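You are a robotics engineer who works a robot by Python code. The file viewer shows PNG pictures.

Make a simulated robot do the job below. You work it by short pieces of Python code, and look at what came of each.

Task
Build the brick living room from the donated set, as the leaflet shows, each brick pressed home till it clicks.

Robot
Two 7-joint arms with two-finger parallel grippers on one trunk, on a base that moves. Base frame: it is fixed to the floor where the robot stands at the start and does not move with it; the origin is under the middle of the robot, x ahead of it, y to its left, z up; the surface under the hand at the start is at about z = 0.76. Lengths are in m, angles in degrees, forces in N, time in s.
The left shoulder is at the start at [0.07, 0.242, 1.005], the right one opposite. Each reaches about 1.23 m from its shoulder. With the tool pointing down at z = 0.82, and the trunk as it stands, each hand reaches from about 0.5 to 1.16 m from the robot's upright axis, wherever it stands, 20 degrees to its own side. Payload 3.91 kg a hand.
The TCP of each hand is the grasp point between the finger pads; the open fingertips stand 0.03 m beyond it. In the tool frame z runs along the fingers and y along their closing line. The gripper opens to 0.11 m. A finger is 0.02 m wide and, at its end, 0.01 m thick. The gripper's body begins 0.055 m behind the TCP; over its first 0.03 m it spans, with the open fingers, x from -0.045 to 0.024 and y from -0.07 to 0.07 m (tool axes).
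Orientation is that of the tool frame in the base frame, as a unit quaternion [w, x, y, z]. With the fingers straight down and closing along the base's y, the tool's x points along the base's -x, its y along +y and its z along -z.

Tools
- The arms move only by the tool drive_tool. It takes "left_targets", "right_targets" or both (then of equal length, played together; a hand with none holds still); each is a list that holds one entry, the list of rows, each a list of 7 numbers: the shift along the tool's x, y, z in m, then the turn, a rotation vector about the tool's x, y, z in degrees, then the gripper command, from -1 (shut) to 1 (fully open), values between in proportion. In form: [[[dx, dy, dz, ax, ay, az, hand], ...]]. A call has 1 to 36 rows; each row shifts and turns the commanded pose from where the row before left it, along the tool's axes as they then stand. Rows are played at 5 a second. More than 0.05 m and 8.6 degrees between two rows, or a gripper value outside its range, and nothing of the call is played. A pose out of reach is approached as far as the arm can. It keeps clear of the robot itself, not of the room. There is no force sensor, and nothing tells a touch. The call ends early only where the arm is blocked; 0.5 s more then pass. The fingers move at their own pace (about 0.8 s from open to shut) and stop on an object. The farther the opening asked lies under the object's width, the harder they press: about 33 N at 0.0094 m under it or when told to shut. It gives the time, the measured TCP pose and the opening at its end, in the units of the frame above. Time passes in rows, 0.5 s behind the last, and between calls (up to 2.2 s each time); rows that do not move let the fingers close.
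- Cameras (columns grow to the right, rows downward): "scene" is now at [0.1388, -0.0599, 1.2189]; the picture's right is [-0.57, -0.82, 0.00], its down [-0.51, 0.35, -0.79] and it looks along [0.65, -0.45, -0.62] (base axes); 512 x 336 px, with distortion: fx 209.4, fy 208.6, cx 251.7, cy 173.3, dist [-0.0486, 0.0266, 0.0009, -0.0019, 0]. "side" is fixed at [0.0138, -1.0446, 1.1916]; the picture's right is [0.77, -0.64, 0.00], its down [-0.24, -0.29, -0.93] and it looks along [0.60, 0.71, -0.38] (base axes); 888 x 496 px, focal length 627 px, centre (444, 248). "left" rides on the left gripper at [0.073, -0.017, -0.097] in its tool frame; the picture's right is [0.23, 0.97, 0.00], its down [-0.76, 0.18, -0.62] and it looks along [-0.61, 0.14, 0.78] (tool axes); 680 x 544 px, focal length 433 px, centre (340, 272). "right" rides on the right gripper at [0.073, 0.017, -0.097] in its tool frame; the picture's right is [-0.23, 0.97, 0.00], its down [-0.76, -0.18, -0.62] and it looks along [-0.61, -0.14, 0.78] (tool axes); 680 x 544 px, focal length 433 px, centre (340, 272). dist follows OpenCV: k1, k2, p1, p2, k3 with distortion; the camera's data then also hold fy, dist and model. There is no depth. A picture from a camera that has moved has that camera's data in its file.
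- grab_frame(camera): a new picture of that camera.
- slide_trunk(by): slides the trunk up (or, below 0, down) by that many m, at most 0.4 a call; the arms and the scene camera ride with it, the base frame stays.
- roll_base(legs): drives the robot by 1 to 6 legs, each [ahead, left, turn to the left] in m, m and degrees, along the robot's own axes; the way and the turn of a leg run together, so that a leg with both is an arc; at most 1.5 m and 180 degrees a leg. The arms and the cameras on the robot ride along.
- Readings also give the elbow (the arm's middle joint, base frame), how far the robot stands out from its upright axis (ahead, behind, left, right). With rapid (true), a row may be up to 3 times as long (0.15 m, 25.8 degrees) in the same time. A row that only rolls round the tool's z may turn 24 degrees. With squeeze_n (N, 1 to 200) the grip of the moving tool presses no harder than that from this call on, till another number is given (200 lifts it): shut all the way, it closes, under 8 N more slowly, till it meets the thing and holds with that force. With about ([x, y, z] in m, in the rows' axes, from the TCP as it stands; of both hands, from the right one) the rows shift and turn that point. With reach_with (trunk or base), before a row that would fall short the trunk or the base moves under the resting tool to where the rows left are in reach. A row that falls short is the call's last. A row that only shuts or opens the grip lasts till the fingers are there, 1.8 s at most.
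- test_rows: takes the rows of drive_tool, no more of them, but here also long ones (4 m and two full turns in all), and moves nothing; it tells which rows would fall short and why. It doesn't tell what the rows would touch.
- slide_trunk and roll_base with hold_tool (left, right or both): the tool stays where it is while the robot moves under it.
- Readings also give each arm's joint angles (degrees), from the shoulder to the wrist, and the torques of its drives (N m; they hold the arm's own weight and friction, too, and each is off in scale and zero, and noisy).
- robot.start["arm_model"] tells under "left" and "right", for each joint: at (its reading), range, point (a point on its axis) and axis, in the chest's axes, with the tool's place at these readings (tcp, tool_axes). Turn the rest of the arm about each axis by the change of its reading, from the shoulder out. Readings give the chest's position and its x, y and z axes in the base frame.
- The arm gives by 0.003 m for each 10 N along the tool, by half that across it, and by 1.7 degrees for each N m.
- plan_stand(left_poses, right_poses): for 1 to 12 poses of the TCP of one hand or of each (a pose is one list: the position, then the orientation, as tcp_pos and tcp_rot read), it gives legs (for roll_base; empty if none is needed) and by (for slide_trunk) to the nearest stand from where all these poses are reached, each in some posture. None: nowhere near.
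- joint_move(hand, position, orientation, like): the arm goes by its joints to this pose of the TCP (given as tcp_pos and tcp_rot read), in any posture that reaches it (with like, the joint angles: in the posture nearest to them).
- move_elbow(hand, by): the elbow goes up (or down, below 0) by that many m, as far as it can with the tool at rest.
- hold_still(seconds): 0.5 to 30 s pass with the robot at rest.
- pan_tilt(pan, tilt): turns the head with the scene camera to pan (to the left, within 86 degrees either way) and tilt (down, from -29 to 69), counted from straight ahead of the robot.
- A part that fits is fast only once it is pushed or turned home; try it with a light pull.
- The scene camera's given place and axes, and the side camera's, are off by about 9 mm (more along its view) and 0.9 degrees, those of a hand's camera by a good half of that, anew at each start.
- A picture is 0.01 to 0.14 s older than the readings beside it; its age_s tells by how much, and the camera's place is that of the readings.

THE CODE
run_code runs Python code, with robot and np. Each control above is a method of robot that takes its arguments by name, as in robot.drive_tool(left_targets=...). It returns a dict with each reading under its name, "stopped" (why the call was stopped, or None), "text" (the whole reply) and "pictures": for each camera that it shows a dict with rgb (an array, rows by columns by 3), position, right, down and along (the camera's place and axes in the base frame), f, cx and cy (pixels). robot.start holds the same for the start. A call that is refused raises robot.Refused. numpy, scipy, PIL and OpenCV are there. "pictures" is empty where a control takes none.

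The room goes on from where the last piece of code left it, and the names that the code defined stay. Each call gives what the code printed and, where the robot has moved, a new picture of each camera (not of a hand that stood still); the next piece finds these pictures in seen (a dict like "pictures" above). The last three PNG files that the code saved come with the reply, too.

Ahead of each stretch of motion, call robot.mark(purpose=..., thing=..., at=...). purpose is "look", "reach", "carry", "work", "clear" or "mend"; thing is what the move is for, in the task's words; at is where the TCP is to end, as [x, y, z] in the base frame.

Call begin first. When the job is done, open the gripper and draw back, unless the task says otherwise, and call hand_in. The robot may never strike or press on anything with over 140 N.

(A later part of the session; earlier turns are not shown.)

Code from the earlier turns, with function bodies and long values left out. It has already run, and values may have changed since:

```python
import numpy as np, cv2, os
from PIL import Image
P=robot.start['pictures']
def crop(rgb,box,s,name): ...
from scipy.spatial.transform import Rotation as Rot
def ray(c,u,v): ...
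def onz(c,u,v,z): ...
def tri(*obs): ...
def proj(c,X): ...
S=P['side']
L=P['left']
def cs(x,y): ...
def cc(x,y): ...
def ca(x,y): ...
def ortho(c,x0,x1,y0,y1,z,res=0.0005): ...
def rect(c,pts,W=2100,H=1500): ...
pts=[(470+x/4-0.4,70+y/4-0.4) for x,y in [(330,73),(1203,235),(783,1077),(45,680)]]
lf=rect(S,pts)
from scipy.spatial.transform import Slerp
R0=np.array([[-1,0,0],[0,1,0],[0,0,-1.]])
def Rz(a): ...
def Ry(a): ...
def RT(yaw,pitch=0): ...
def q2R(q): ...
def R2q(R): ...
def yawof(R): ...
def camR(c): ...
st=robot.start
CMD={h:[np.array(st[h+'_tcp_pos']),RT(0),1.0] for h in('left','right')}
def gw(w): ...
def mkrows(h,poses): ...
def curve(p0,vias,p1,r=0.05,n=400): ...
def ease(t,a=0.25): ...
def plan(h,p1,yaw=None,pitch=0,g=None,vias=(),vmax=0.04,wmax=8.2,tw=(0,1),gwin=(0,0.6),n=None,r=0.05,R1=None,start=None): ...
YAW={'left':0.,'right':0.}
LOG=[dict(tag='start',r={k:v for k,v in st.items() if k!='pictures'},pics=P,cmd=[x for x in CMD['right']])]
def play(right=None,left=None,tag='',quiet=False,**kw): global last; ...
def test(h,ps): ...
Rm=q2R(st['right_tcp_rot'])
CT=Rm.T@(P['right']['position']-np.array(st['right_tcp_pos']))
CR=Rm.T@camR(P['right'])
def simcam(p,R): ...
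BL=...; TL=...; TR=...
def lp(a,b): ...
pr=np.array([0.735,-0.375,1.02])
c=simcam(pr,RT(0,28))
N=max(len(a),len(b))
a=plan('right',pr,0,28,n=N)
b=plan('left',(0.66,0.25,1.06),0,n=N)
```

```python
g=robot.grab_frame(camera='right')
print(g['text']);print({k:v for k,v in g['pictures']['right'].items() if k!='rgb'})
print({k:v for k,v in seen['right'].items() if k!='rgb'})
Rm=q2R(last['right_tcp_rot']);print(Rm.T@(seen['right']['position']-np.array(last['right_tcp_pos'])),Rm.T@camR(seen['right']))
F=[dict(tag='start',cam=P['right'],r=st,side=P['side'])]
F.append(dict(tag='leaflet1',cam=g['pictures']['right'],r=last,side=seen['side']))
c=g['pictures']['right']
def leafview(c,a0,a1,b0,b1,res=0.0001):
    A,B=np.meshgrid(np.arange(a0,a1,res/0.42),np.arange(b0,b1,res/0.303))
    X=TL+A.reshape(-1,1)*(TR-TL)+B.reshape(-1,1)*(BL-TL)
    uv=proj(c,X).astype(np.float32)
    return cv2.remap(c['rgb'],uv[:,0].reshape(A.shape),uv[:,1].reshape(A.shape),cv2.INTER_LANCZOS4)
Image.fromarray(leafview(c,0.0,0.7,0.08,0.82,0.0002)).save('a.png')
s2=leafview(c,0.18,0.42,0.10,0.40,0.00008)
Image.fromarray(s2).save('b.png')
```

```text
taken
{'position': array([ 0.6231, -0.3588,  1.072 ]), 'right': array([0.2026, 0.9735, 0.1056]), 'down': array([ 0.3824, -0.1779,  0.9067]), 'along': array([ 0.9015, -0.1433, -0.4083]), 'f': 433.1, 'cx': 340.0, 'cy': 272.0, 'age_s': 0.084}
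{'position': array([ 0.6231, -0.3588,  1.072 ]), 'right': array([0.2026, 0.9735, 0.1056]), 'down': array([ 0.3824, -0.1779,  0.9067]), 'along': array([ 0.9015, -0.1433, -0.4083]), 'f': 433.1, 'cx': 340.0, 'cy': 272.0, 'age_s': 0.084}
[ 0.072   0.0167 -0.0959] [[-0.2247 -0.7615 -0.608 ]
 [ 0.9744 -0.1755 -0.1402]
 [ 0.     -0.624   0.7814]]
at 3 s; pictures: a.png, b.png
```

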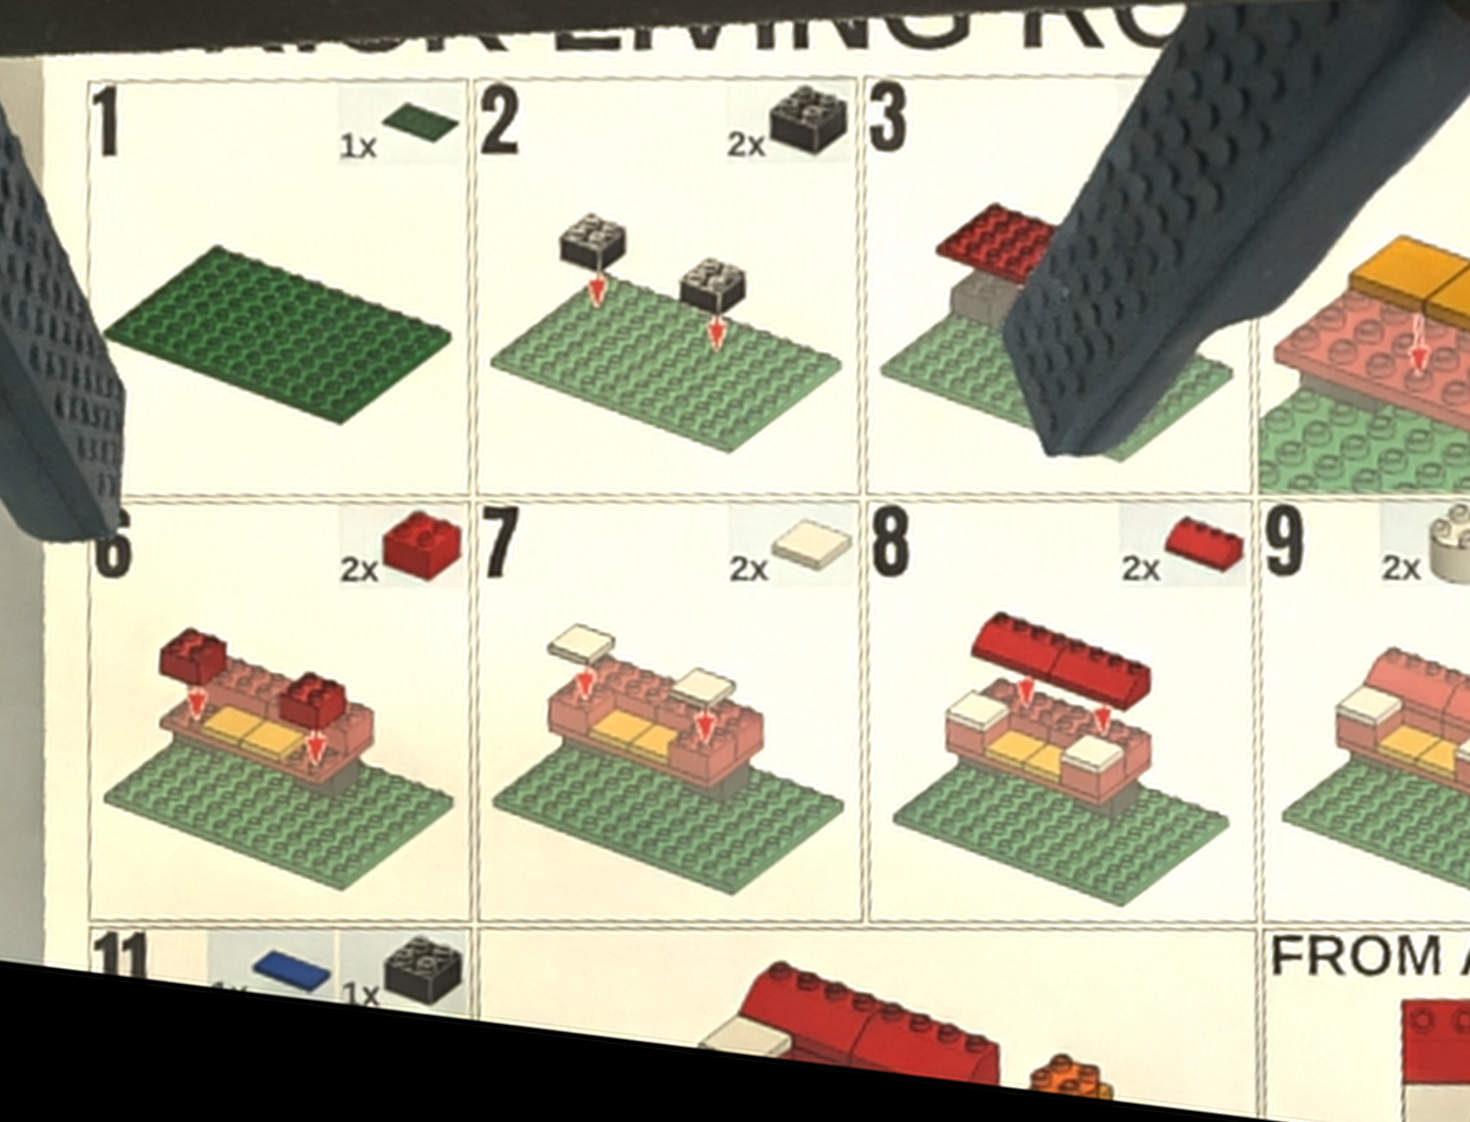

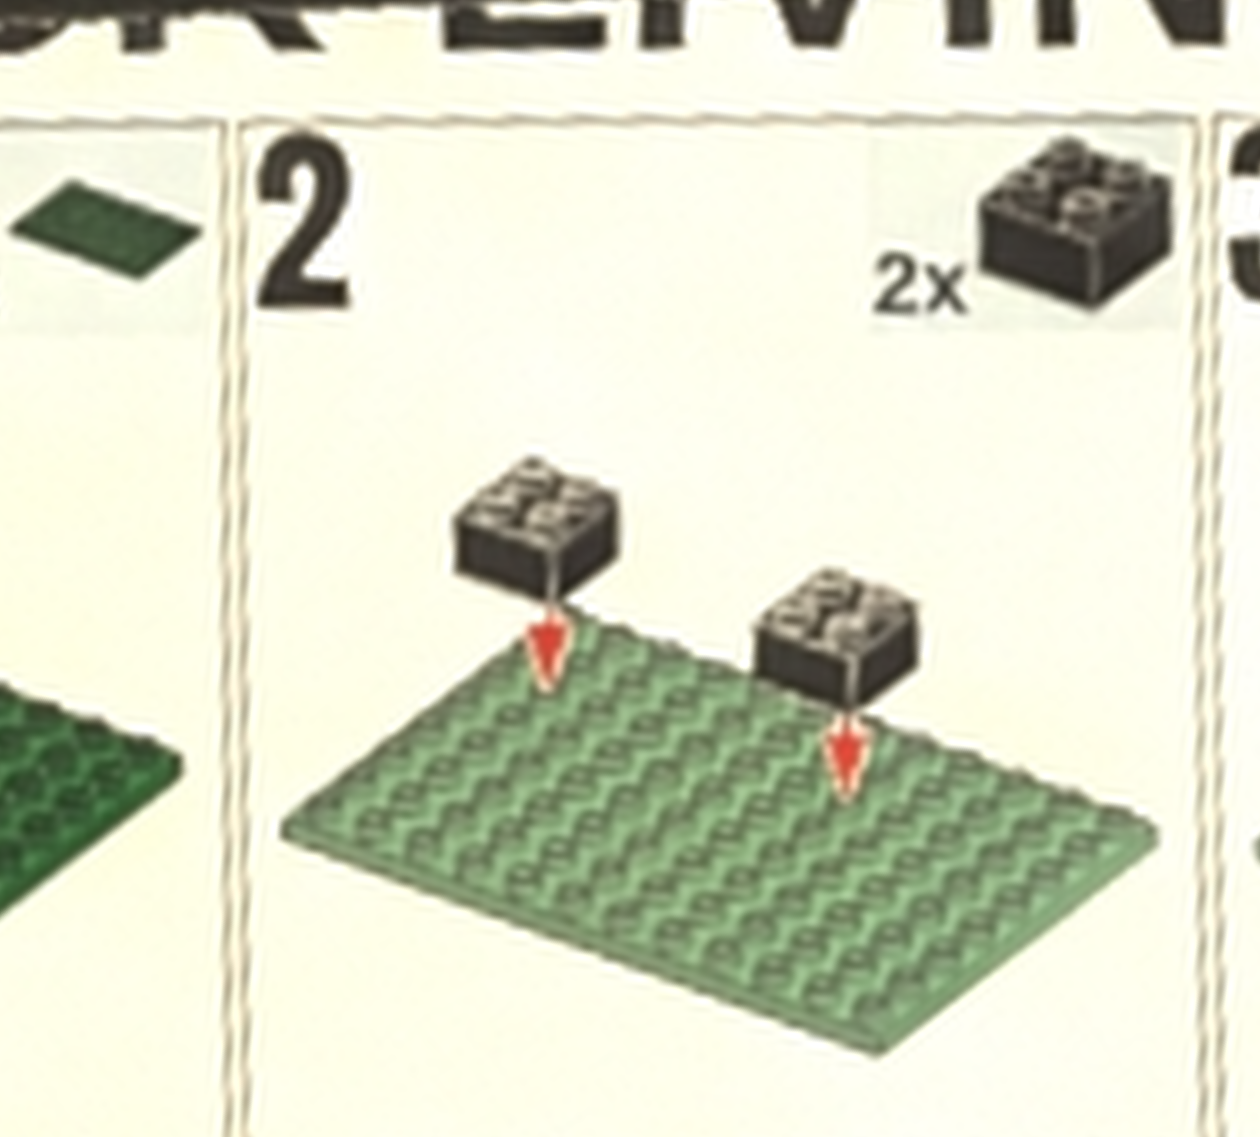

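```python
def snap(tag,side=True):
    g=robot.grab_frame(camera='right')
    d=dict(tag=tag,cam=g['pictures']['right'],r={k:v for k,v in last.items() if k!='pictures'},cmd=[np.copy(x) for x in CMD['right']])
    if side:d['side']=robot.grab_frame(camera='side')['pictures']['side']
    F.append(d);print('frame',len(F)-1,tag)
    return len(F)-1
bp=np.array([(0.6059,-0.1463,0.766),(0.7205,-0.1995,0.766),(0.645,-0.3727,0.766),(0.5307,-0.32,0.766)])
for p,yaw,pit in [((0.615,-0.29,0.93),-5,5),((0.61,-0.285,0.94),-5,6),((0.6,-0.28,0.94),-8,6)]:
    c=simcam(np.array(p),RT(yaw,pit))
    print(np.round(proj(c,list(bp)+[lp(.02,.78),lp(.2,.78),lp(.02,.96),lp(.2,.96)])).tolist())
pr=np.array([0.60,-0.28,0.94])
robot.mark(purpose='reach',thing='black 2x2 brick (left sofa leg), seeing baseplate and leaflet on the way',at=pr.tolist())
play(plan('right',pr,-8,6),tag='plate');i=snap('plate')
Image.fromarray(leafview(F[i]['cam'],0.0,0.62,0.66,1.0,0.00016)).save('a.png')
```

```text
[[613.0, -52.0], [511.0, 179.0], [226.0, 158.0], [207.0, -99.0], [433.0, 337.0], [331.0, 349.0], [422.0, 265.0], [325.0, 279.0]]
[[593.0, -47.0], [499.0, 174.0], [224.0, 154.0], [204.0, -91.0], [424.0, 326.0], [326.0, 339.0], [414.0, 258.0], [320.0, 271.0]]
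[[582.0, -36.0], [501.0, 180.0], [231.0, 174.0], [202.0, -53.0], [433.0, 332.0], [337.0, 347.0], [421.0, 265.0], [329.0, 281.0]]
[2] plate right t=5.9 pos [0.5999, -0.2781, 0.9424] err mm [-0.1  1.9  2.4] rot err [-0.01  0.25 -0.16] w 0.1101 stopped None
frame 2 plate
at 6 s; pictures: scene, right, side, a.png
```

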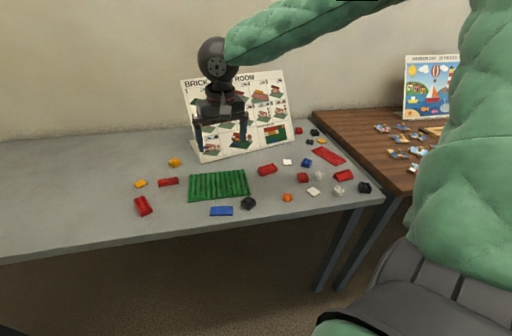

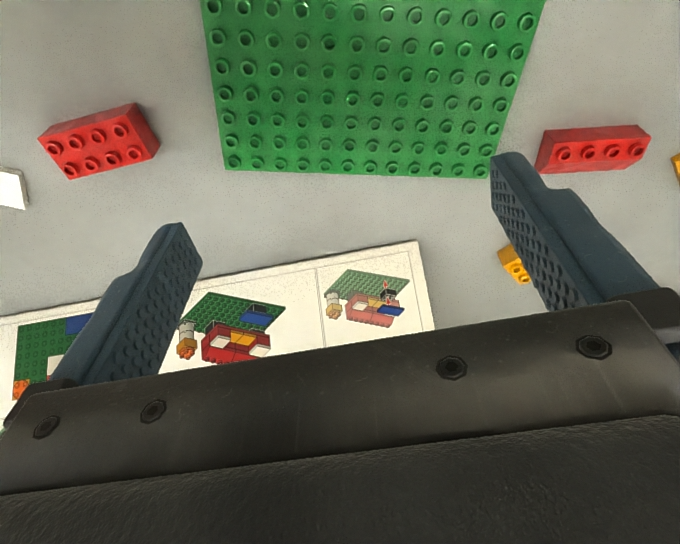

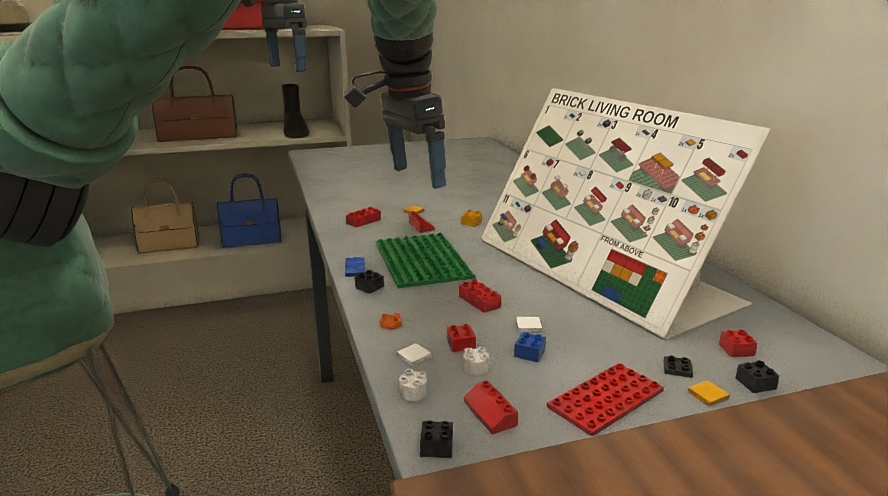

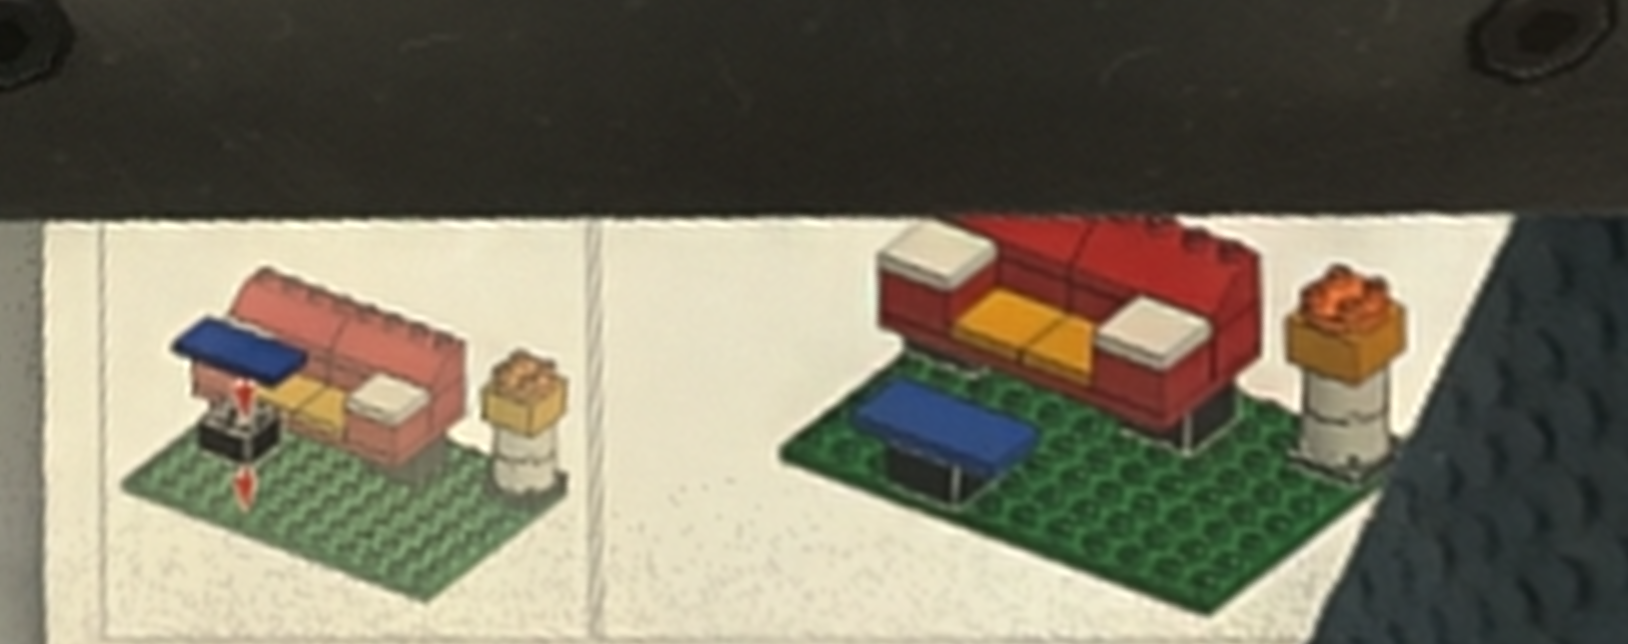

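```python
c=F[2]['cam']
crop(c['rgb'],(190,0,560,200),4,'a.png')
crop(c['rgb'],(20,80,220,300),6,'b.png')
crop(c['rgb'],(470,100,680,320),6,'c.png')
Rm=q2R(last['right_tcp_rot']);print(Rm.T@(c['position']-np.array(last['right_tcp_pos'])),Rm.T@camR(c))
for f in F[1:]:
    p,R,g=f.get('cmd',[np.array([0.735,-0.375,1.02]),RT(0,28),1])
    print(R.T@(f['cam']['position']-p),Rot.from_matrix(R.T@camR(f['cam'])@CR.T).as_rotvec(degrees=True))
q=np.array([onz(c,*a,0.766) for a in [(224,170),(491,178)]]);print(q,np.linalg.norm(q[0]-q[1]))
```

```text
[ 0.0733  0.0159 -0.0978] [[-0.2268 -0.7601 -0.6089]
 [ 0.9739 -0.1773 -0.1414]
 [-0.0004 -0.625   0.7806]]
[ 0.0744  0.0162 -0.0984] [ 0.0366  0.2758 -0.0716]
[ 0.0729  0.0181 -0.1006] [ 0.039   0.2079 -0.0208]
[[ 0.6419 -0.3777  0.766 ]
 [ 0.7185 -0.205   0.766 ]] 0.18889685393516462
at 6 s; pictures: a.png, b.png, c.png
```

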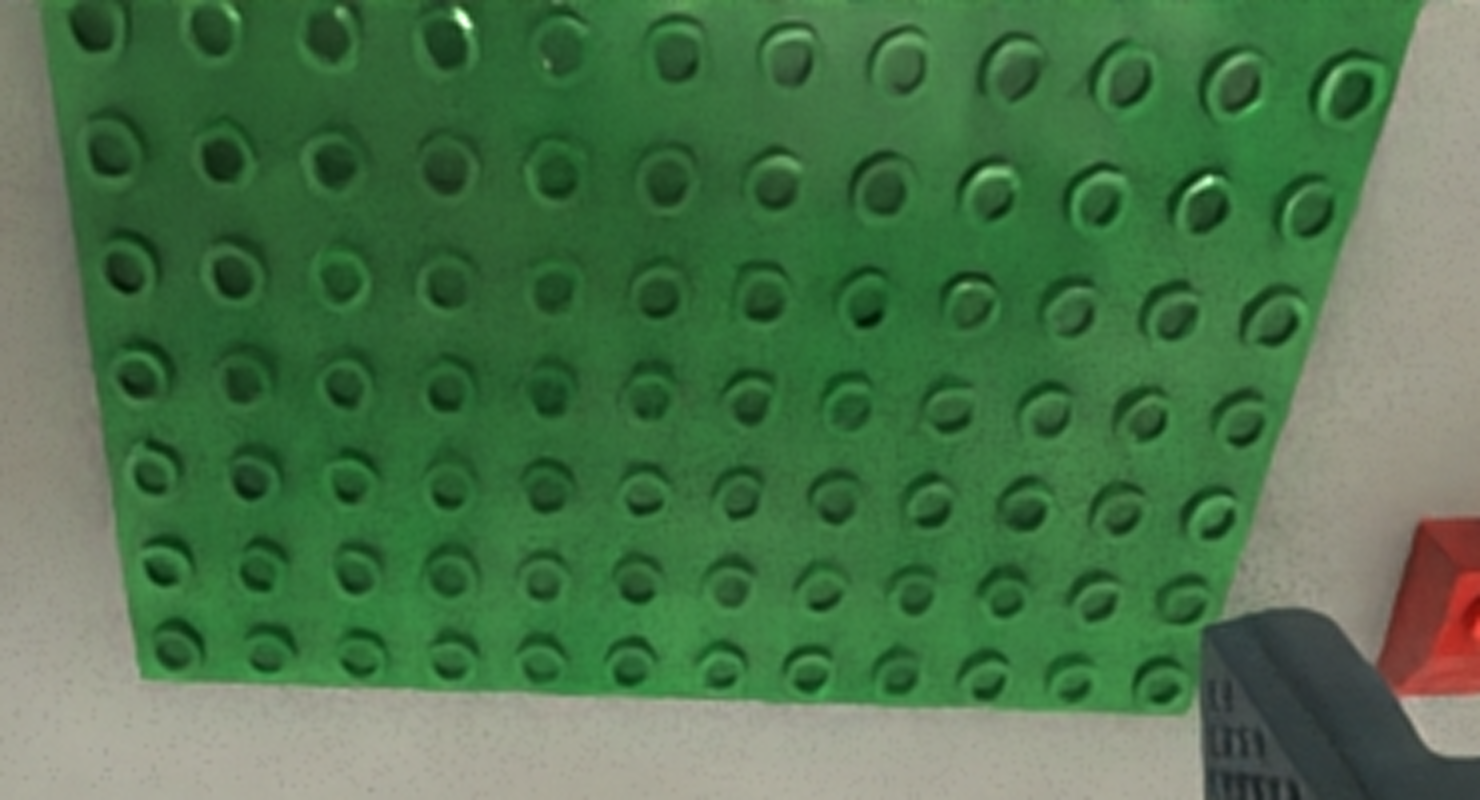

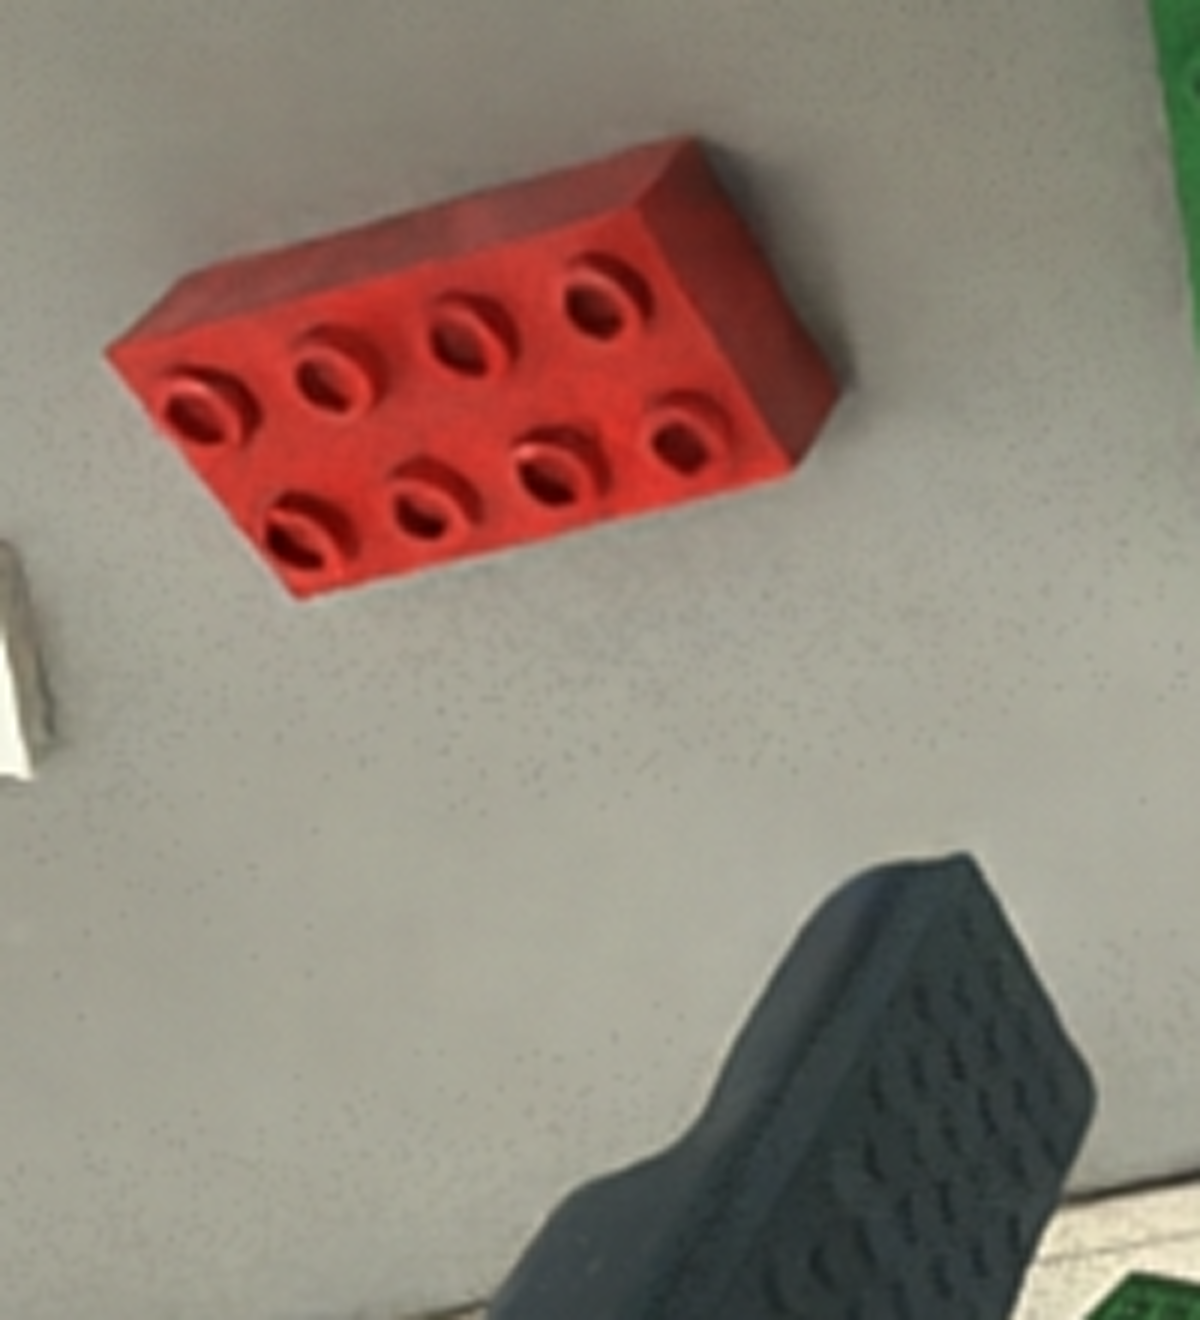

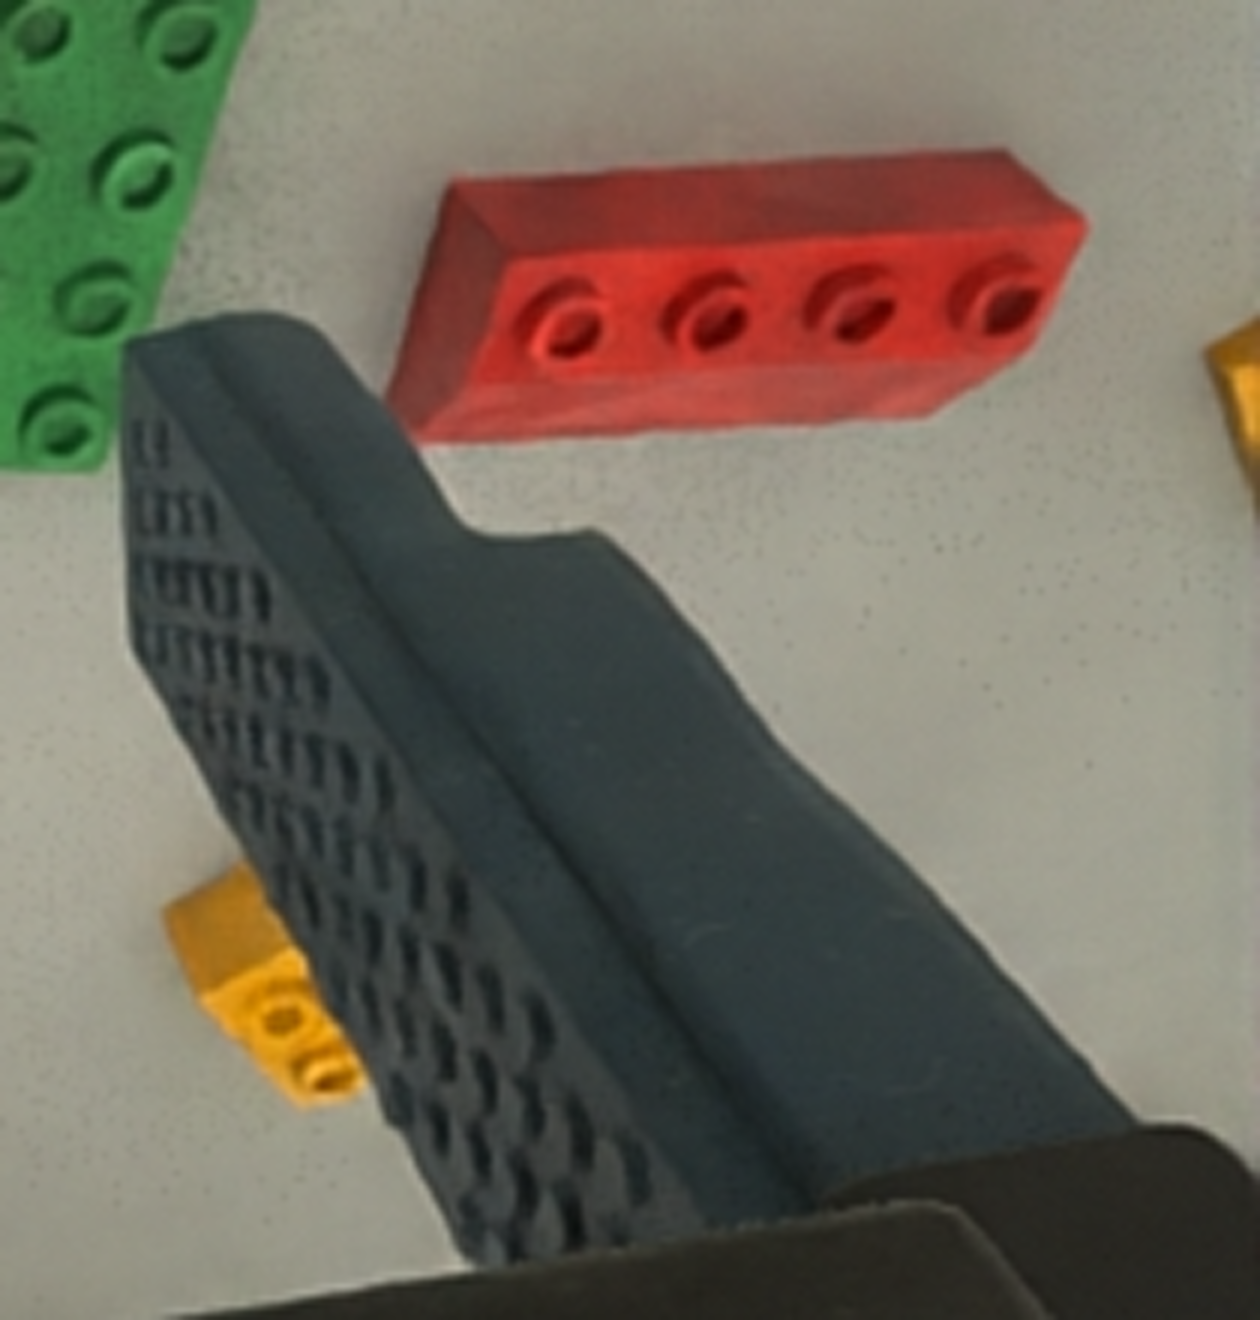

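```python
src=r'''
import numpy as np, cv2
from scipy.ndimage import map_coordinates
from scipy.optimize import least_squares
from scipy.spatial.transform import Rotation as Rot
from PIL import Image
DIM=dict(p=0.016,gap=0.0002,hb=0.0192,hp=0.0064,hs=0.0045,ro=0.0047,ri=0.0032,hbase=0.0064,lip=0.0035,hround=0.0096)
def T4(R=np.eye(3),t=(0,0,0)):
    T=np.eye(4);T[:3,:3]=R;T[:3,3]=t;return T
def Tz(x,y,z,yaw): return T4(Rot.from_euler('z',yaw,degrees=True).as_matrix(),(x,y,z))
def Tv(v): return T4(Rot.from_rotvec(v[3:6]).as_matrix(),v[:3])
def ap(T,X): return np.asarray(X)@T[:3,:3].T+T[:3,3]
inv=np.linalg.inv
def yawT(T): return np.degrees(np.arctan2(T[1,0],T[0,0]))
def camT(c):
    U,_,V=np.linalg.svd(np.c_[c['right'],c['down'],c['along']]);return T4(U@V,c['position'])
FOC=[433.1]
def pj(X): return np.c_[339.5+FOC[0]*X[:,0]/X[:,2],271.5+FOC[0]*X[:,1]/X[:,2]]
def boxplanes(lo,hi):
    return np.array([[1,0,0,-hi[0]],[-1,0,0,lo[0]],[0,1,0,-hi[1]],[0,-1,0,lo[1]],[0,0,1,-hi[2]],[0,0,-1,lo[2]]],float)
def model(kind,nx=2,ny=2,h=None,ds=0.0015):
    D=DIM;p=D['p'];a=nx*p/2-D['gap']/2;b=ny*p/2-D['gap']/2
    if h is None:h={'brick':D['hb'],'plate':D['hp'],'tile':D['hp'],'slope':D['hb'],'round':D['hb'],'rplate':D['hround'],'base':D['hbase']}[kind]
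    Ps=[];Ts=[];Ks=[];cyl=[];planes=[]
    def seg(A,B,k):
        A=np.array(A,float);B=np.array(B,float);L=np.linalg.norm(B-A);n=max(1,int((L-0.002)/ds))
        for t in (np.linspace(0.0012/L,1-0.0012/L,n) if n>1 else [0.5]):Ps.append(A+t*(B-A));Ts.append((B-A)/L);Ks.append(k)
    def circ(x,y,z,r,n,k):
        for t in np.arange(n)*2*np.pi/n:Ps.append((x+r*np.cos(t),y+r*np.sin(t),z));Ts.append((-np.sin(t),np.cos(t),0));Ks.append(k)
    if kind in('round','rplate'):
        circ(0,0,h,a,60,0);circ(0,0,0,a,60,1);cyl.append((0,0,0,h,a))
    else:
        prof=[(-b,0),(b,0),(b,h),(-b,h)] if kind!='slope' else [(-b,0),(b,0),(b,h),(0,h),(-b,D['lip'])]
        for i,(y,z) in enumerate(prof):
            y2,z2=prof[(i+1)%len(prof)]
            seg((-a,y,z),(a,y,z),1 if z==0 else 0)
            for s in(-a,a):seg((s,y,z),(s,y2,z2),1 if z+z2==0 else 0)
        pl=boxplanes((-a,-b,0),(a,b,h))
        if kind=='slope':
            n=np.array([0,-(h-D['lip']),b]);n/=np.linalg.norm(n);pl=np.r_[pl,[[*n,-n[2]*h]]]
        planes.append(pl)
    if kind!='tile':
        for i in range(nx):
            for j in range(ny):
                if kind=='slope' and j==0:continue
                x=(i-(nx-1)/2)*p;y=(j-(ny-1)/2)*p
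                circ(x,y,h+D['hs'],D['ri'],12,2);cyl.append((x,y,h,h+D['hs'],D['ro']))
                circ(x,y,h+D['hs'],D['ro'],12,3);circ(x,y,h,D['ro'],12,4)
    return dict(P=np.array(Ps),T=np.array(Ts),K=np.array(Ks),cyl=np.array(cyl).reshape(-1,5),planes=planes,h=h,a=a,b=b,kind=kind)
def solid(lo,hi): return dict(planes=[boxplanes(lo,hi)],cyl=np.zeros((0,5)))
def hidden(X,occ,eps=0.00012):
    # X in camera frame; occ: list of (model,Tcam_obj)
    H=np.zeros(len(X),bool)
    for m,T in occ:
        Ti=inv(T);o=Ti[:3,3];d=X@Ti[:3,:3].T
        for pl in m['planes']:
            den=d@pl[:,:3].T;num=-(pl[:,:3]@o+pl[:,3]+eps)
            with np.errstate(all='ignore'):t=num/den
            t0=np.where(den<0,t,-1e9).max(1);t1=np.where(den>0,t,1e9).min(1)
            H|=(np.maximum(t0,0)<np.minimum(t1,1))
        c=m['cyl']
        if len(c):
            ox=o[0]-c[:,0];oy=o[1]-c[:,1];A=(d[:,0]**2+d[:,1]**2)[:,None]+1e-15
            B=d[:,:1]*ox+d[:,1:2]*oy;Cc=ox**2+oy**2-(c[:,4]-eps)**2
            q=B*B-A*Cc;s=np.sqrt(np.maximum(q,0));ta=(-B-s)/A;tb=(-B+s)/A
            za=(c[:,2]+eps-o[2])/d[:,2:3];zb=(c[:,3]-eps-o[2])/d[:,2:3]
            H|=((q>0)&(np.maximum(np.maximum(ta,np.minimum(za,zb)),0)<np.minimum(np.minimum(tb,np.maximum(za,zb)),1))).any(1)
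    return H
def prep(rgb):
    return cv2.GaussianBlur(np.sqrt(rgb.astype(np.float32)/255+0.01)*255,(0,0),0.6)
def visible(m,T,occ,kinds):
    X=ap(T,m['P']);ok=np.isin(m['K'],kinds)&(X[:,2]>0.02)
    uv=pj(X);ok&=(uv[:,0]>3)&(uv[:,0]<676)&(uv[:,1]>3)&(uv[:,1]<540)&(uv[:,1]<383-(uv[:,0]-36)*0.143)
    i=np.where(ok)[0]
    return i[~hidden(X[i],[(m,T)]+list(occ))]
def match(im,m,T,occ=(),rng=4,kinds=(0,1,2),idx=None):
    i=visible(m,T,occ,kinds) if idx is None else idx
    if len(i)==0:return None
    X=ap(T,m['P'][i]);uv=pj(X);t=pj(X+1e-4*m['T'][i]@T[:3,:3].T)-uv;t/=np.linalg.norm(t,axis=1)[:,None]
    n=np.c_[-t[:,1],t[:,0]]  # for circles seen from above this points outward
    st=0.25;s=np.arange(-rng-1,rng+1.01,st);V=0
    for w in(-0.8,0,0.8):
        q=uv[:,None]+s[None,:,None]*n[:,None]+w*t[:,None]
        V=V+np.stack([map_coordinates(im[...,k],[q[...,1],q[...,0]],order=1,mode='nearest') for k in range(3)],-1)/3
    G3=(V[:,6:]-V[:,:-6])/1.5;s=s[3:-3];G=np.linalg.norm(G3,axis=2)
    K=m['K'][i];G[K==2]=np.maximum(G3[K==2].sum(2)/1.73,0)
    pk=np.zeros_like(G,bool);pk[:,1:-1]=(G[:,1:-1]>=G[:,:-2])&(G[:,1:-1]>G[:,2:])
    sc=np.where(pk,G*np.exp(-0.5*(s/(0.7*rng))**2),0);j=np.clip(sc.argmax(1),1,len(s)-2);r=np.arange(len(i))
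    g0,g1,g2=G[r,j-1],G[r,j],G[r,j+1];off=s[j]+st*np.clip(0.5*(g0-g2)/np.minimum(g0-2*g1+g2,-1e-6),-1,1)
    ok=(sc.max(1)>0)&(g1>2.5)
    w=np.sqrt(np.clip(g1/20,0,1))*np.where(K==1,0.7,1)
    return dict(i=i[ok],n=n[ok],q=(uv+off[:,None]*n)[ok],w=w[ok],K=K[ok],nvis=len(i))
def resid(M,m,T): return ((pj(ap(T,m['P'][M['i']]))-M['q'])*M['n']).sum(1)
def fit(im,items,x0,rngs=(8,5,3,2,1.5),kinds=(0,1,2),prior=None,xs=None):
    # items(x) -> list of (model,Tcam_obj,occluders)
    x=np.array(x0,float)
    for rg in rngs:
        it=items(x,True);Ms=[match(im,m,T,oc,rg,kinds) for m,T,oc in it]
        def f(x_):
            r=[resid(M,m,T)*M['w'] for M,(m,T,_) in zip(Ms,items(x_,False)) if M is not None]
            if prior is not None:r.append(prior(x_))
            return np.concatenate(r)
        x=least_squares(f,x,loss='cauchy',f_scale=max(0.4,rg/5),x_scale=xs if xs is not None else 'jac').x
    r=np.concatenate([resid(M,m,T) for M,(m,T,_) in zip(Ms,items(x,False)) if M is not None])
    nv=sum(M['nvis'] for M in Ms if M is not None)
    return x,dict(med=round(float(np.median(abs(r))),2),inl=round(float((abs(r)<0.8).sum()/nv),2),n=nv)
def overlay(rgb,its,name,box=None,s=None,kinds=(0,1,2),extra=(),pad=25,save=True):
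    pts=[pj(ap(T,m['P'][visible(m,T,oc,kinds)])) for m,T,oc in its]
    if box is None:
        A=np.concatenate(pts);lo=np.maximum(A.min(0)-pad,0).astype(int);hi=np.minimum(A.max(0)+pad,[680,544]).astype(int);box=(*lo,*hi)
    x0,y0,x1,y1=box
    if s is None:s=min(7,1200/(x1-x0),900/(y1-y0))
    im=cv2.resize(rgb[y0:y1,x0:x1],None,fx=s,fy=s,interpolation=cv2.INTER_CUBIC)
    im=(255*(im/255.)**0.75).astype(np.uint8)
    cols=[(255,255,0),(0,255,255),(255,0,255),(255,255,255),(80,160,255)]
    for k,Pp in enumerate(pts+list(extra)):
        for u,v in Pp:cv2.circle(im,(int(round(((u-x0+.5)*s-.5)*8)),int(round(((v-y0+.5)*s-.5)*8))),10,cols[k%5],-1,cv2.LINE_AA,3)
    if save:Image.fromarray(im).save(name)
    return im
'''
open('vis.py','w').write(src);exec(src)
# tool -> reported camera, averaged over the readings
def toolT(r): return T4(q2R(r['right_tcp_rot']),r['right_tcp_pos'])
def meanmount():
    Ms=[inv(toolT(f['r']))@camT(f['cam']) for f in F]
    return T4(Rot.from_matrix([M[:3,:3] for M in Ms]).mean().as_matrix(),np.mean([M[:3,3] for M in Ms],0))
MREP=meanmount();print(MREP)
tips=np.array([(0.01,-0.055,0.03),(-0.01,-0.055,0.03),(0.01,0.055,0.03),(-0.01,0.055,0.03)])
print(pj(ap(inv(MREP),tips)))
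def fingers(w,Tct):
    o=[]
    for s in(-1,1):
        a,b=sorted([s*w/2,s*(w/2+0.0105)]);o.append((solid((-0.0108,a-0.0002,-0.06),(0.0108,b+0.0002,0.0305)),Tct))
        a,b=sorted([s*w/2,s*(w/2+0.018)]);o.append((solid((-0.0108,a,-0.06),(0.0108,b,0.008)),Tct))
    return o
mb=model('base',12,8)
Tc=camT(F[2]['cam']);im=prep(F[2]['cam']['rgb'])
# start value from four stud holes
obj=np.array([(5.5,3.5),(-5.5,3.5),(5.5,-2.5),(-5.5,-2.5)])*0.016;obj=np.c_[obj,np.full(4,mb['h']+DIM['hs'])]
uv=np.array([(175,652),(1160,686),(95,28),(1350,90)])/4+[190-.4,-.4]
T0=inv(Tc)@Tz(0.624,-0.265,0.757,-114)
x=least_squares(lambda v:(pj(ap(T0@Tv(v),obj))-uv).ravel(),np.zeros(6)).x;T0=T0@Tv(x)
oc=fingers(0.11,inv(MREP))
x,info=fit(im,lambda v,_:[(mb,T0@Tv(v),oc)],np.zeros(6),rngs=(3,2,1.5,1.5),kinds=(2,))
T1=T0@Tv(x);W=Tc@T1;print(info,W,yawT(W))
overlay(F[2]['cam']['rgb'],[(mb,T1,oc)],'a.png',kinds=(0,1,2,4))
```

```text
[[-0.227  -0.7606 -0.6083  0.0729]
 [ 0.9739 -0.1774 -0.1417  0.0169]
 [-0.0001 -0.6246  0.781  -0.0965]
 [ 0.      0.      0.      1.    ]]
[[175.5729 217.4744]
 [200.4224 262.9309]
 [508.6242 146.8845]
 [507.9922 203.2407]]
{'med': 0.46, 'inl': 0.77, 'n': 999} [[-0.4113  0.9115 -0.0063  0.6275]
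 [-0.9115 -0.4113  0.0038 -0.2678]
 [ 0.0009  0.0073  1.      0.7498]
 [ 0.      0.      0.      1.    ]] -114.2887166309588
at 6 s; pictures: a.png
```

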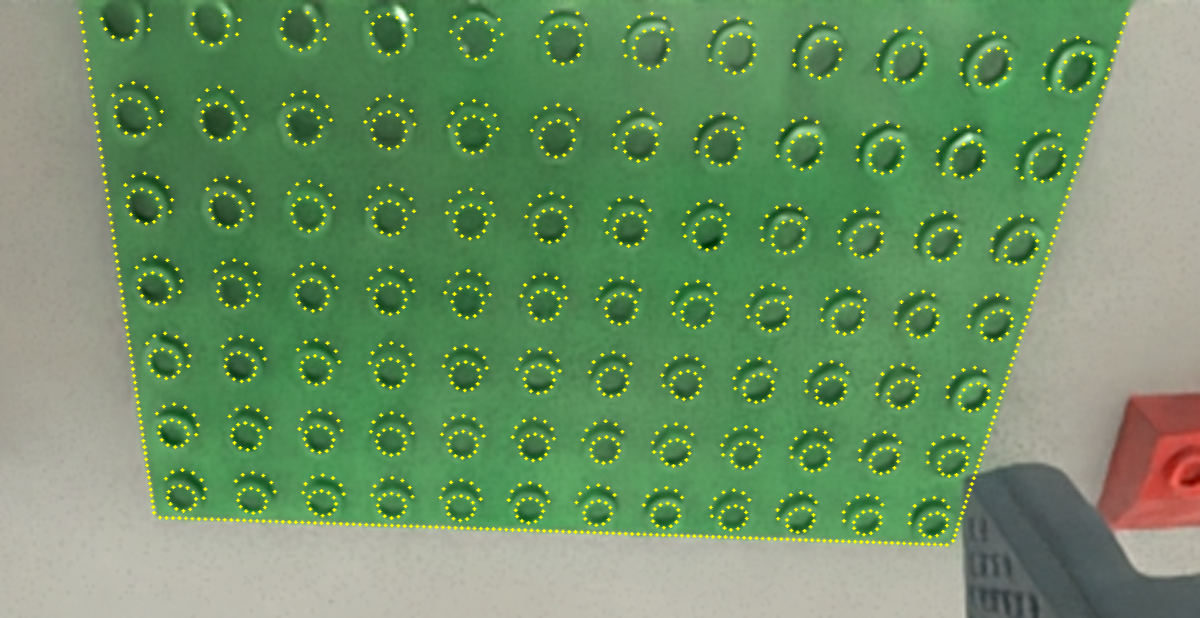

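```python
src=src.replace("FOC=[433.1]","FOC=[433.1,339.5,271.5,'hand']").replace("339.5+FOC[0]","FOC[1]+FOC[0]").replace("271.5+FOC[0]","FOC[2]+FOC[0]")
src=src.replace("ok&=(uv[:,0]>3)&(uv[:,0]<676)&(uv[:,1]>3)&(uv[:,1]<540)&(uv[:,1]<383-(uv[:,0]-36)*0.143)","ok&=(uv[:,0]>3)&(uv[:,1]>3)&(((uv[:,0]<676)&(uv[:,1]<375-(uv[:,0]-36)*0.135)) if FOC[3]=='hand' else ((uv[:,0]<884)&(uv[:,1]<492)))").replace("[680,544]","rgb.shape[1::-1]")
open('vis.py','w').write(src);exec(src)
from contextlib import contextmanager
@contextmanager
def sidecam():
    o=list(FOC);FOC[:]=[626.7,443.5,247.5,'side']
    try:yield
    finally:FOC[:]=o
SPEC={ # kind,nx,ny, pixel (3x crop) of body centre, yaw guess of the long axis
'kA':('brick',2,2,(149,275),12),'kB':('brick',2,2,(350,750),-41),'kC':('brick',2,2,(1312,563),-3),
'plate':('plate',8,4,(857,625),0),'yL':('tile',2,2,(281,57),15),'yR':('tile',2,2,(1166,606),-5),
'r4L':('brick',4,2,(131,83),5),'r4R':('brick',4,2,(480,320),85),'r2A':('brick',2,2,(424,447),-22),'r2B':('brick',2,2,(1255,462),5),
'wA':('tile',2,2,(627,399),-40),'wB':('tile',2,2,(281,490),0),'sL':('slope',4,2,(304,98),80),'sR':('slope',4,2,(513,655),-100),
'kp':('plate',2,2,(1075,531),-55),'oA':('round',2,2,(469,518),0),'oB':('round',2,2,(280,590),0),'yb':('brick',2,2,(455,86),15),'or':('rplate',2,2,(212,396),0),
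'bt':('tile',4,2,(105,229),60),'blue':('brick',2,2,(630,474),-20)}
MOD={k:model(*v[:3]) for k,v in SPEC.items()}
Ts=camT(S);ims=prep(F[1]['side']['rgb']);POS={};its=[]
with sidecam():
    for k,v in SPEC.items():
        m=MOD[k];p=onz(*cs(*v[3]),0.76+m['h']/2);best=None
        for dy in ([-15,0,15] if v[0] not in('round','rplate') else [-30,0,30]):
            x,info=fit(ims,lambda x,_:[(m,inv(Ts)@Tz(x[0],x[1],0.76,x[2]),())],[p[0],p[1],v[4]+dy],rngs=(3,2,1.5),kinds=(0,1),xs=[1e-3,1e-3,2])
            if best is None or info['inl']>best[1]['inl']:best=(x,info)
        POS[k]=best[0];print(k,best[0],best[1]);its.append((m,inv(Ts)@Tz(*best[0][:2],0.76,best[0][2]),()))
    overlay(F[1]['side']['rgb'],its,'a.png',box=(335,195,565,465),s=4,kinds=(0,1))
    overlay(F[1]['side']['rgb'],its,'b.png',box=(500,300,800,450),s=5,kinds=(0,1))
```

```text
kA [ 0.497  -0.2882 14.1053] {'med': 0.23, 'inl': 0.79, 'n': 127}
kB [  0.3406  -0.6447 -42.3383] {'med': 0.18, 'inl': 0.99, 'n': 139}
kC [  0.7012  -0.8023 -26.7546] {'med': 0.2, 'inl': 0.95, 'n': 129}
plate [ 0.5395 -0.7069 -1.5536] {'med': 0.19, 'inl': 0.97, 'n': 331}
yL [ 0.7731 -0.0426 16.1182] {'med': 0.17, 'inl': 0.86, 'n': 120}
yR [  0.6359  -0.7781 -12.8583] {'med': 0.17, 'inl': 0.91, 'n': 120}
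r4L [ 0.6576 -0.0265  5.9952] {'med': 0.18, 'inl': 0.83, 'n': 175}
r4R [ 0.5951 -0.4362 82.715 ] {'med': 0.24, 'inl': 0.87, 'n': 183}
r2A [  0.4921  -0.5106 -28.7471] {'med': 0.24, 'inl': 0.85, 'n': 137}
r2B [  0.7592  -0.7505 -14.3168] {'med': 0.53, 'inl': 0.48, 'n': 129}
wA [  0.5967  -0.5345 -40.3644] {'med': 0.18, 'inl': 0.84, 'n': 120}
wB [ 0.427  -0.4938  0.3475] {'med': 0.23, 'inl': 0.82, 'n': 120}
sL [ 0.7308 -0.1228 72.9225] {'med': 0.32, 'inl': 0.88, 'n': 192}
sR [   0.4198   -0.64   -104.7324] {'med': 0.38, 'inl': 0.67, 'n': 235}
kp [  0.6589  -0.7252 -55.4011] {'med': 0.21, 'inl': 0.82, 'n': 108}
oA [   0.4681   -0.5655 -415.6425] {'med': 0.33, 'inl': 0.78, 'n': 79}
oB [ 0.3785 -0.5553 27.7827] {'med': 0.33, 'inl': 0.78, 'n': 78}
yb [ 0.8175 -0.1745 25.2405] {'med': 0.25, 'inl': 0.81, 'n': 129}
or [ 0.4536 -0.4064 -3.3713] {'med': 0.23, 'inl': 0.72, 'n': 68}
bt [ 0.5187 -0.2121 57.4005] {'med': 0.22, 'inl': 0.87, 'n': 187}
blue [  0.5466  -0.5835 -26.978 ] {'med': 0.67, 'inl': 0.41, 'n': 135}
at 6 s; pictures: a.png, b.png
```

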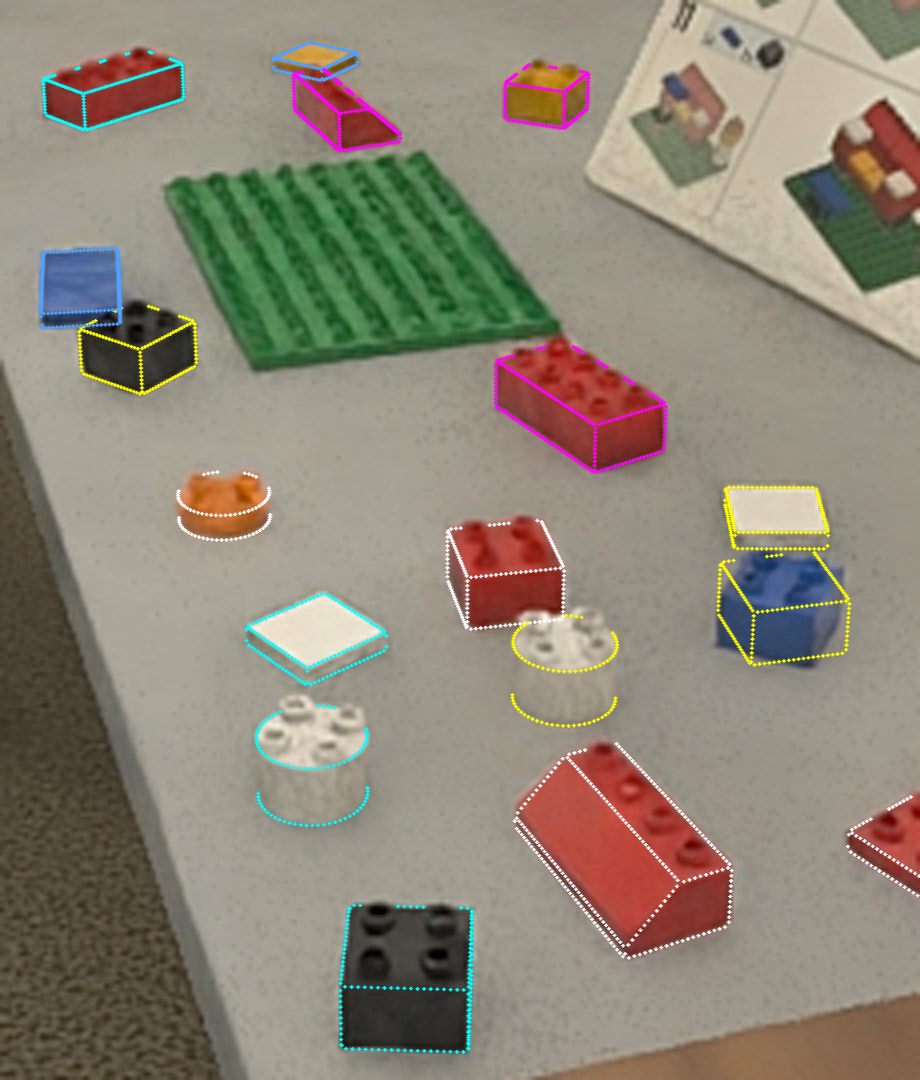

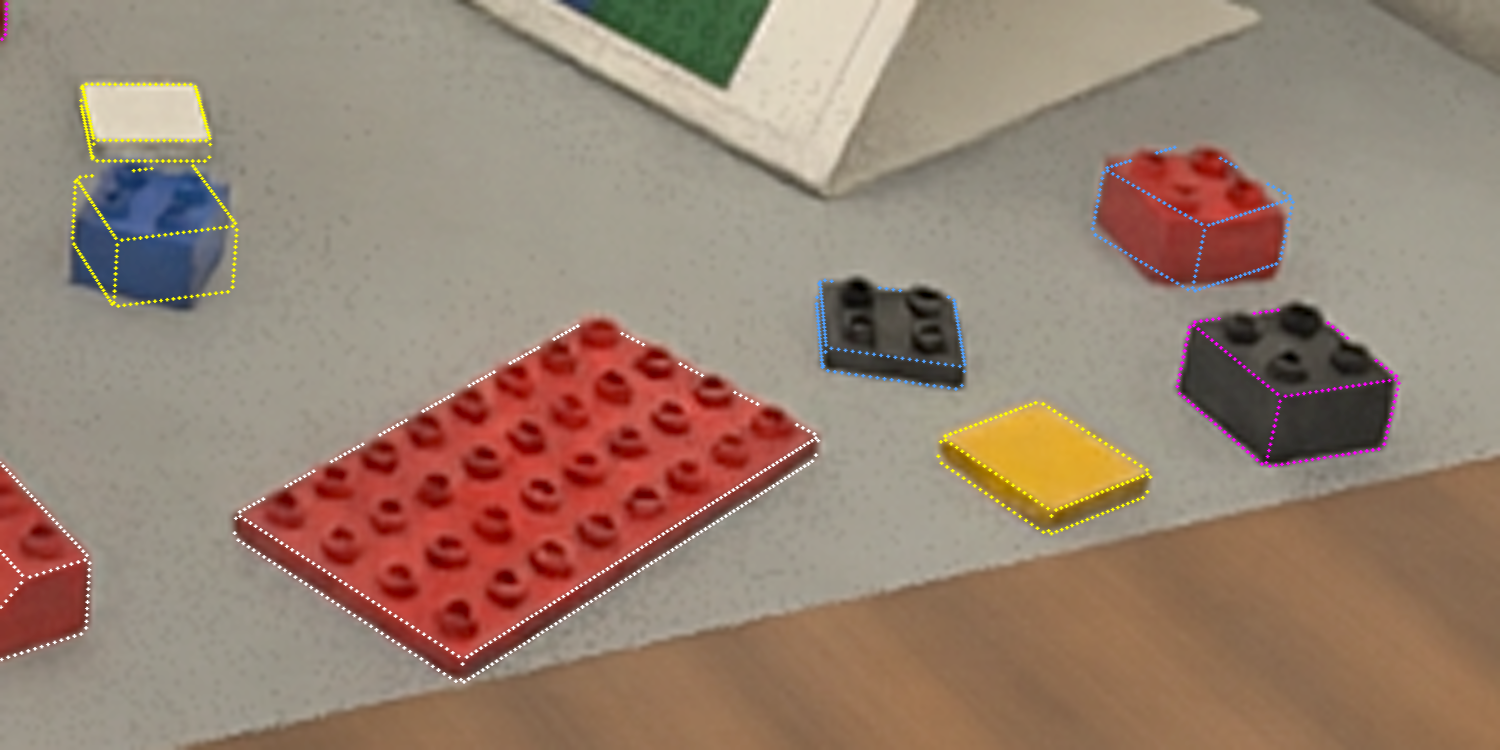

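```python
with sidecam():
    for k,y in(('r2B',-35),('blue',-55)):
        m=MOD[k];x,info=fit(ims,lambda x,_:[(m,inv(Ts)@Tz(x[0],x[1],0.76,x[2]),())],[*POS[k][:2],y],rngs=(3,2,1.5),kinds=(0,1),xs=[1e-3,1e-3,2]);POS[k]=x;print(k,x,info)
robot.mark(purpose='reach',thing='black 2x2 brick (left sofa leg)',at=[0.497,-0.29,0.798])
play(plan('right',(0.497,-0.29,0.845),14,0,g=gw(0.056),vias=[(0.505,-0.29,0.89)]),tag='hover kA');i=snap('hover kA')
crop(F[i]['cam']['rgb'],(200,40,480,300),4,'a.png')
```

```text
r2B [  0.7571  -0.7511 -35.4729] {'med': 0.21, 'inl': 0.94, 'n': 130}
blue [  0.5454  -0.5839 -65.2307] {'med': 0.15, 'inl': 0.93, 'n': 135}
[3] hover kA right t=7.4 pos [0.4964, -0.292, 0.8443] err mm [-0.6 -2.  -0.7] rot err [ 0.   -0.   -0.33] w 0.0557 stopped None
frame 3 hover kA
at 8 s; pictures: scene, right, side, a.png
```

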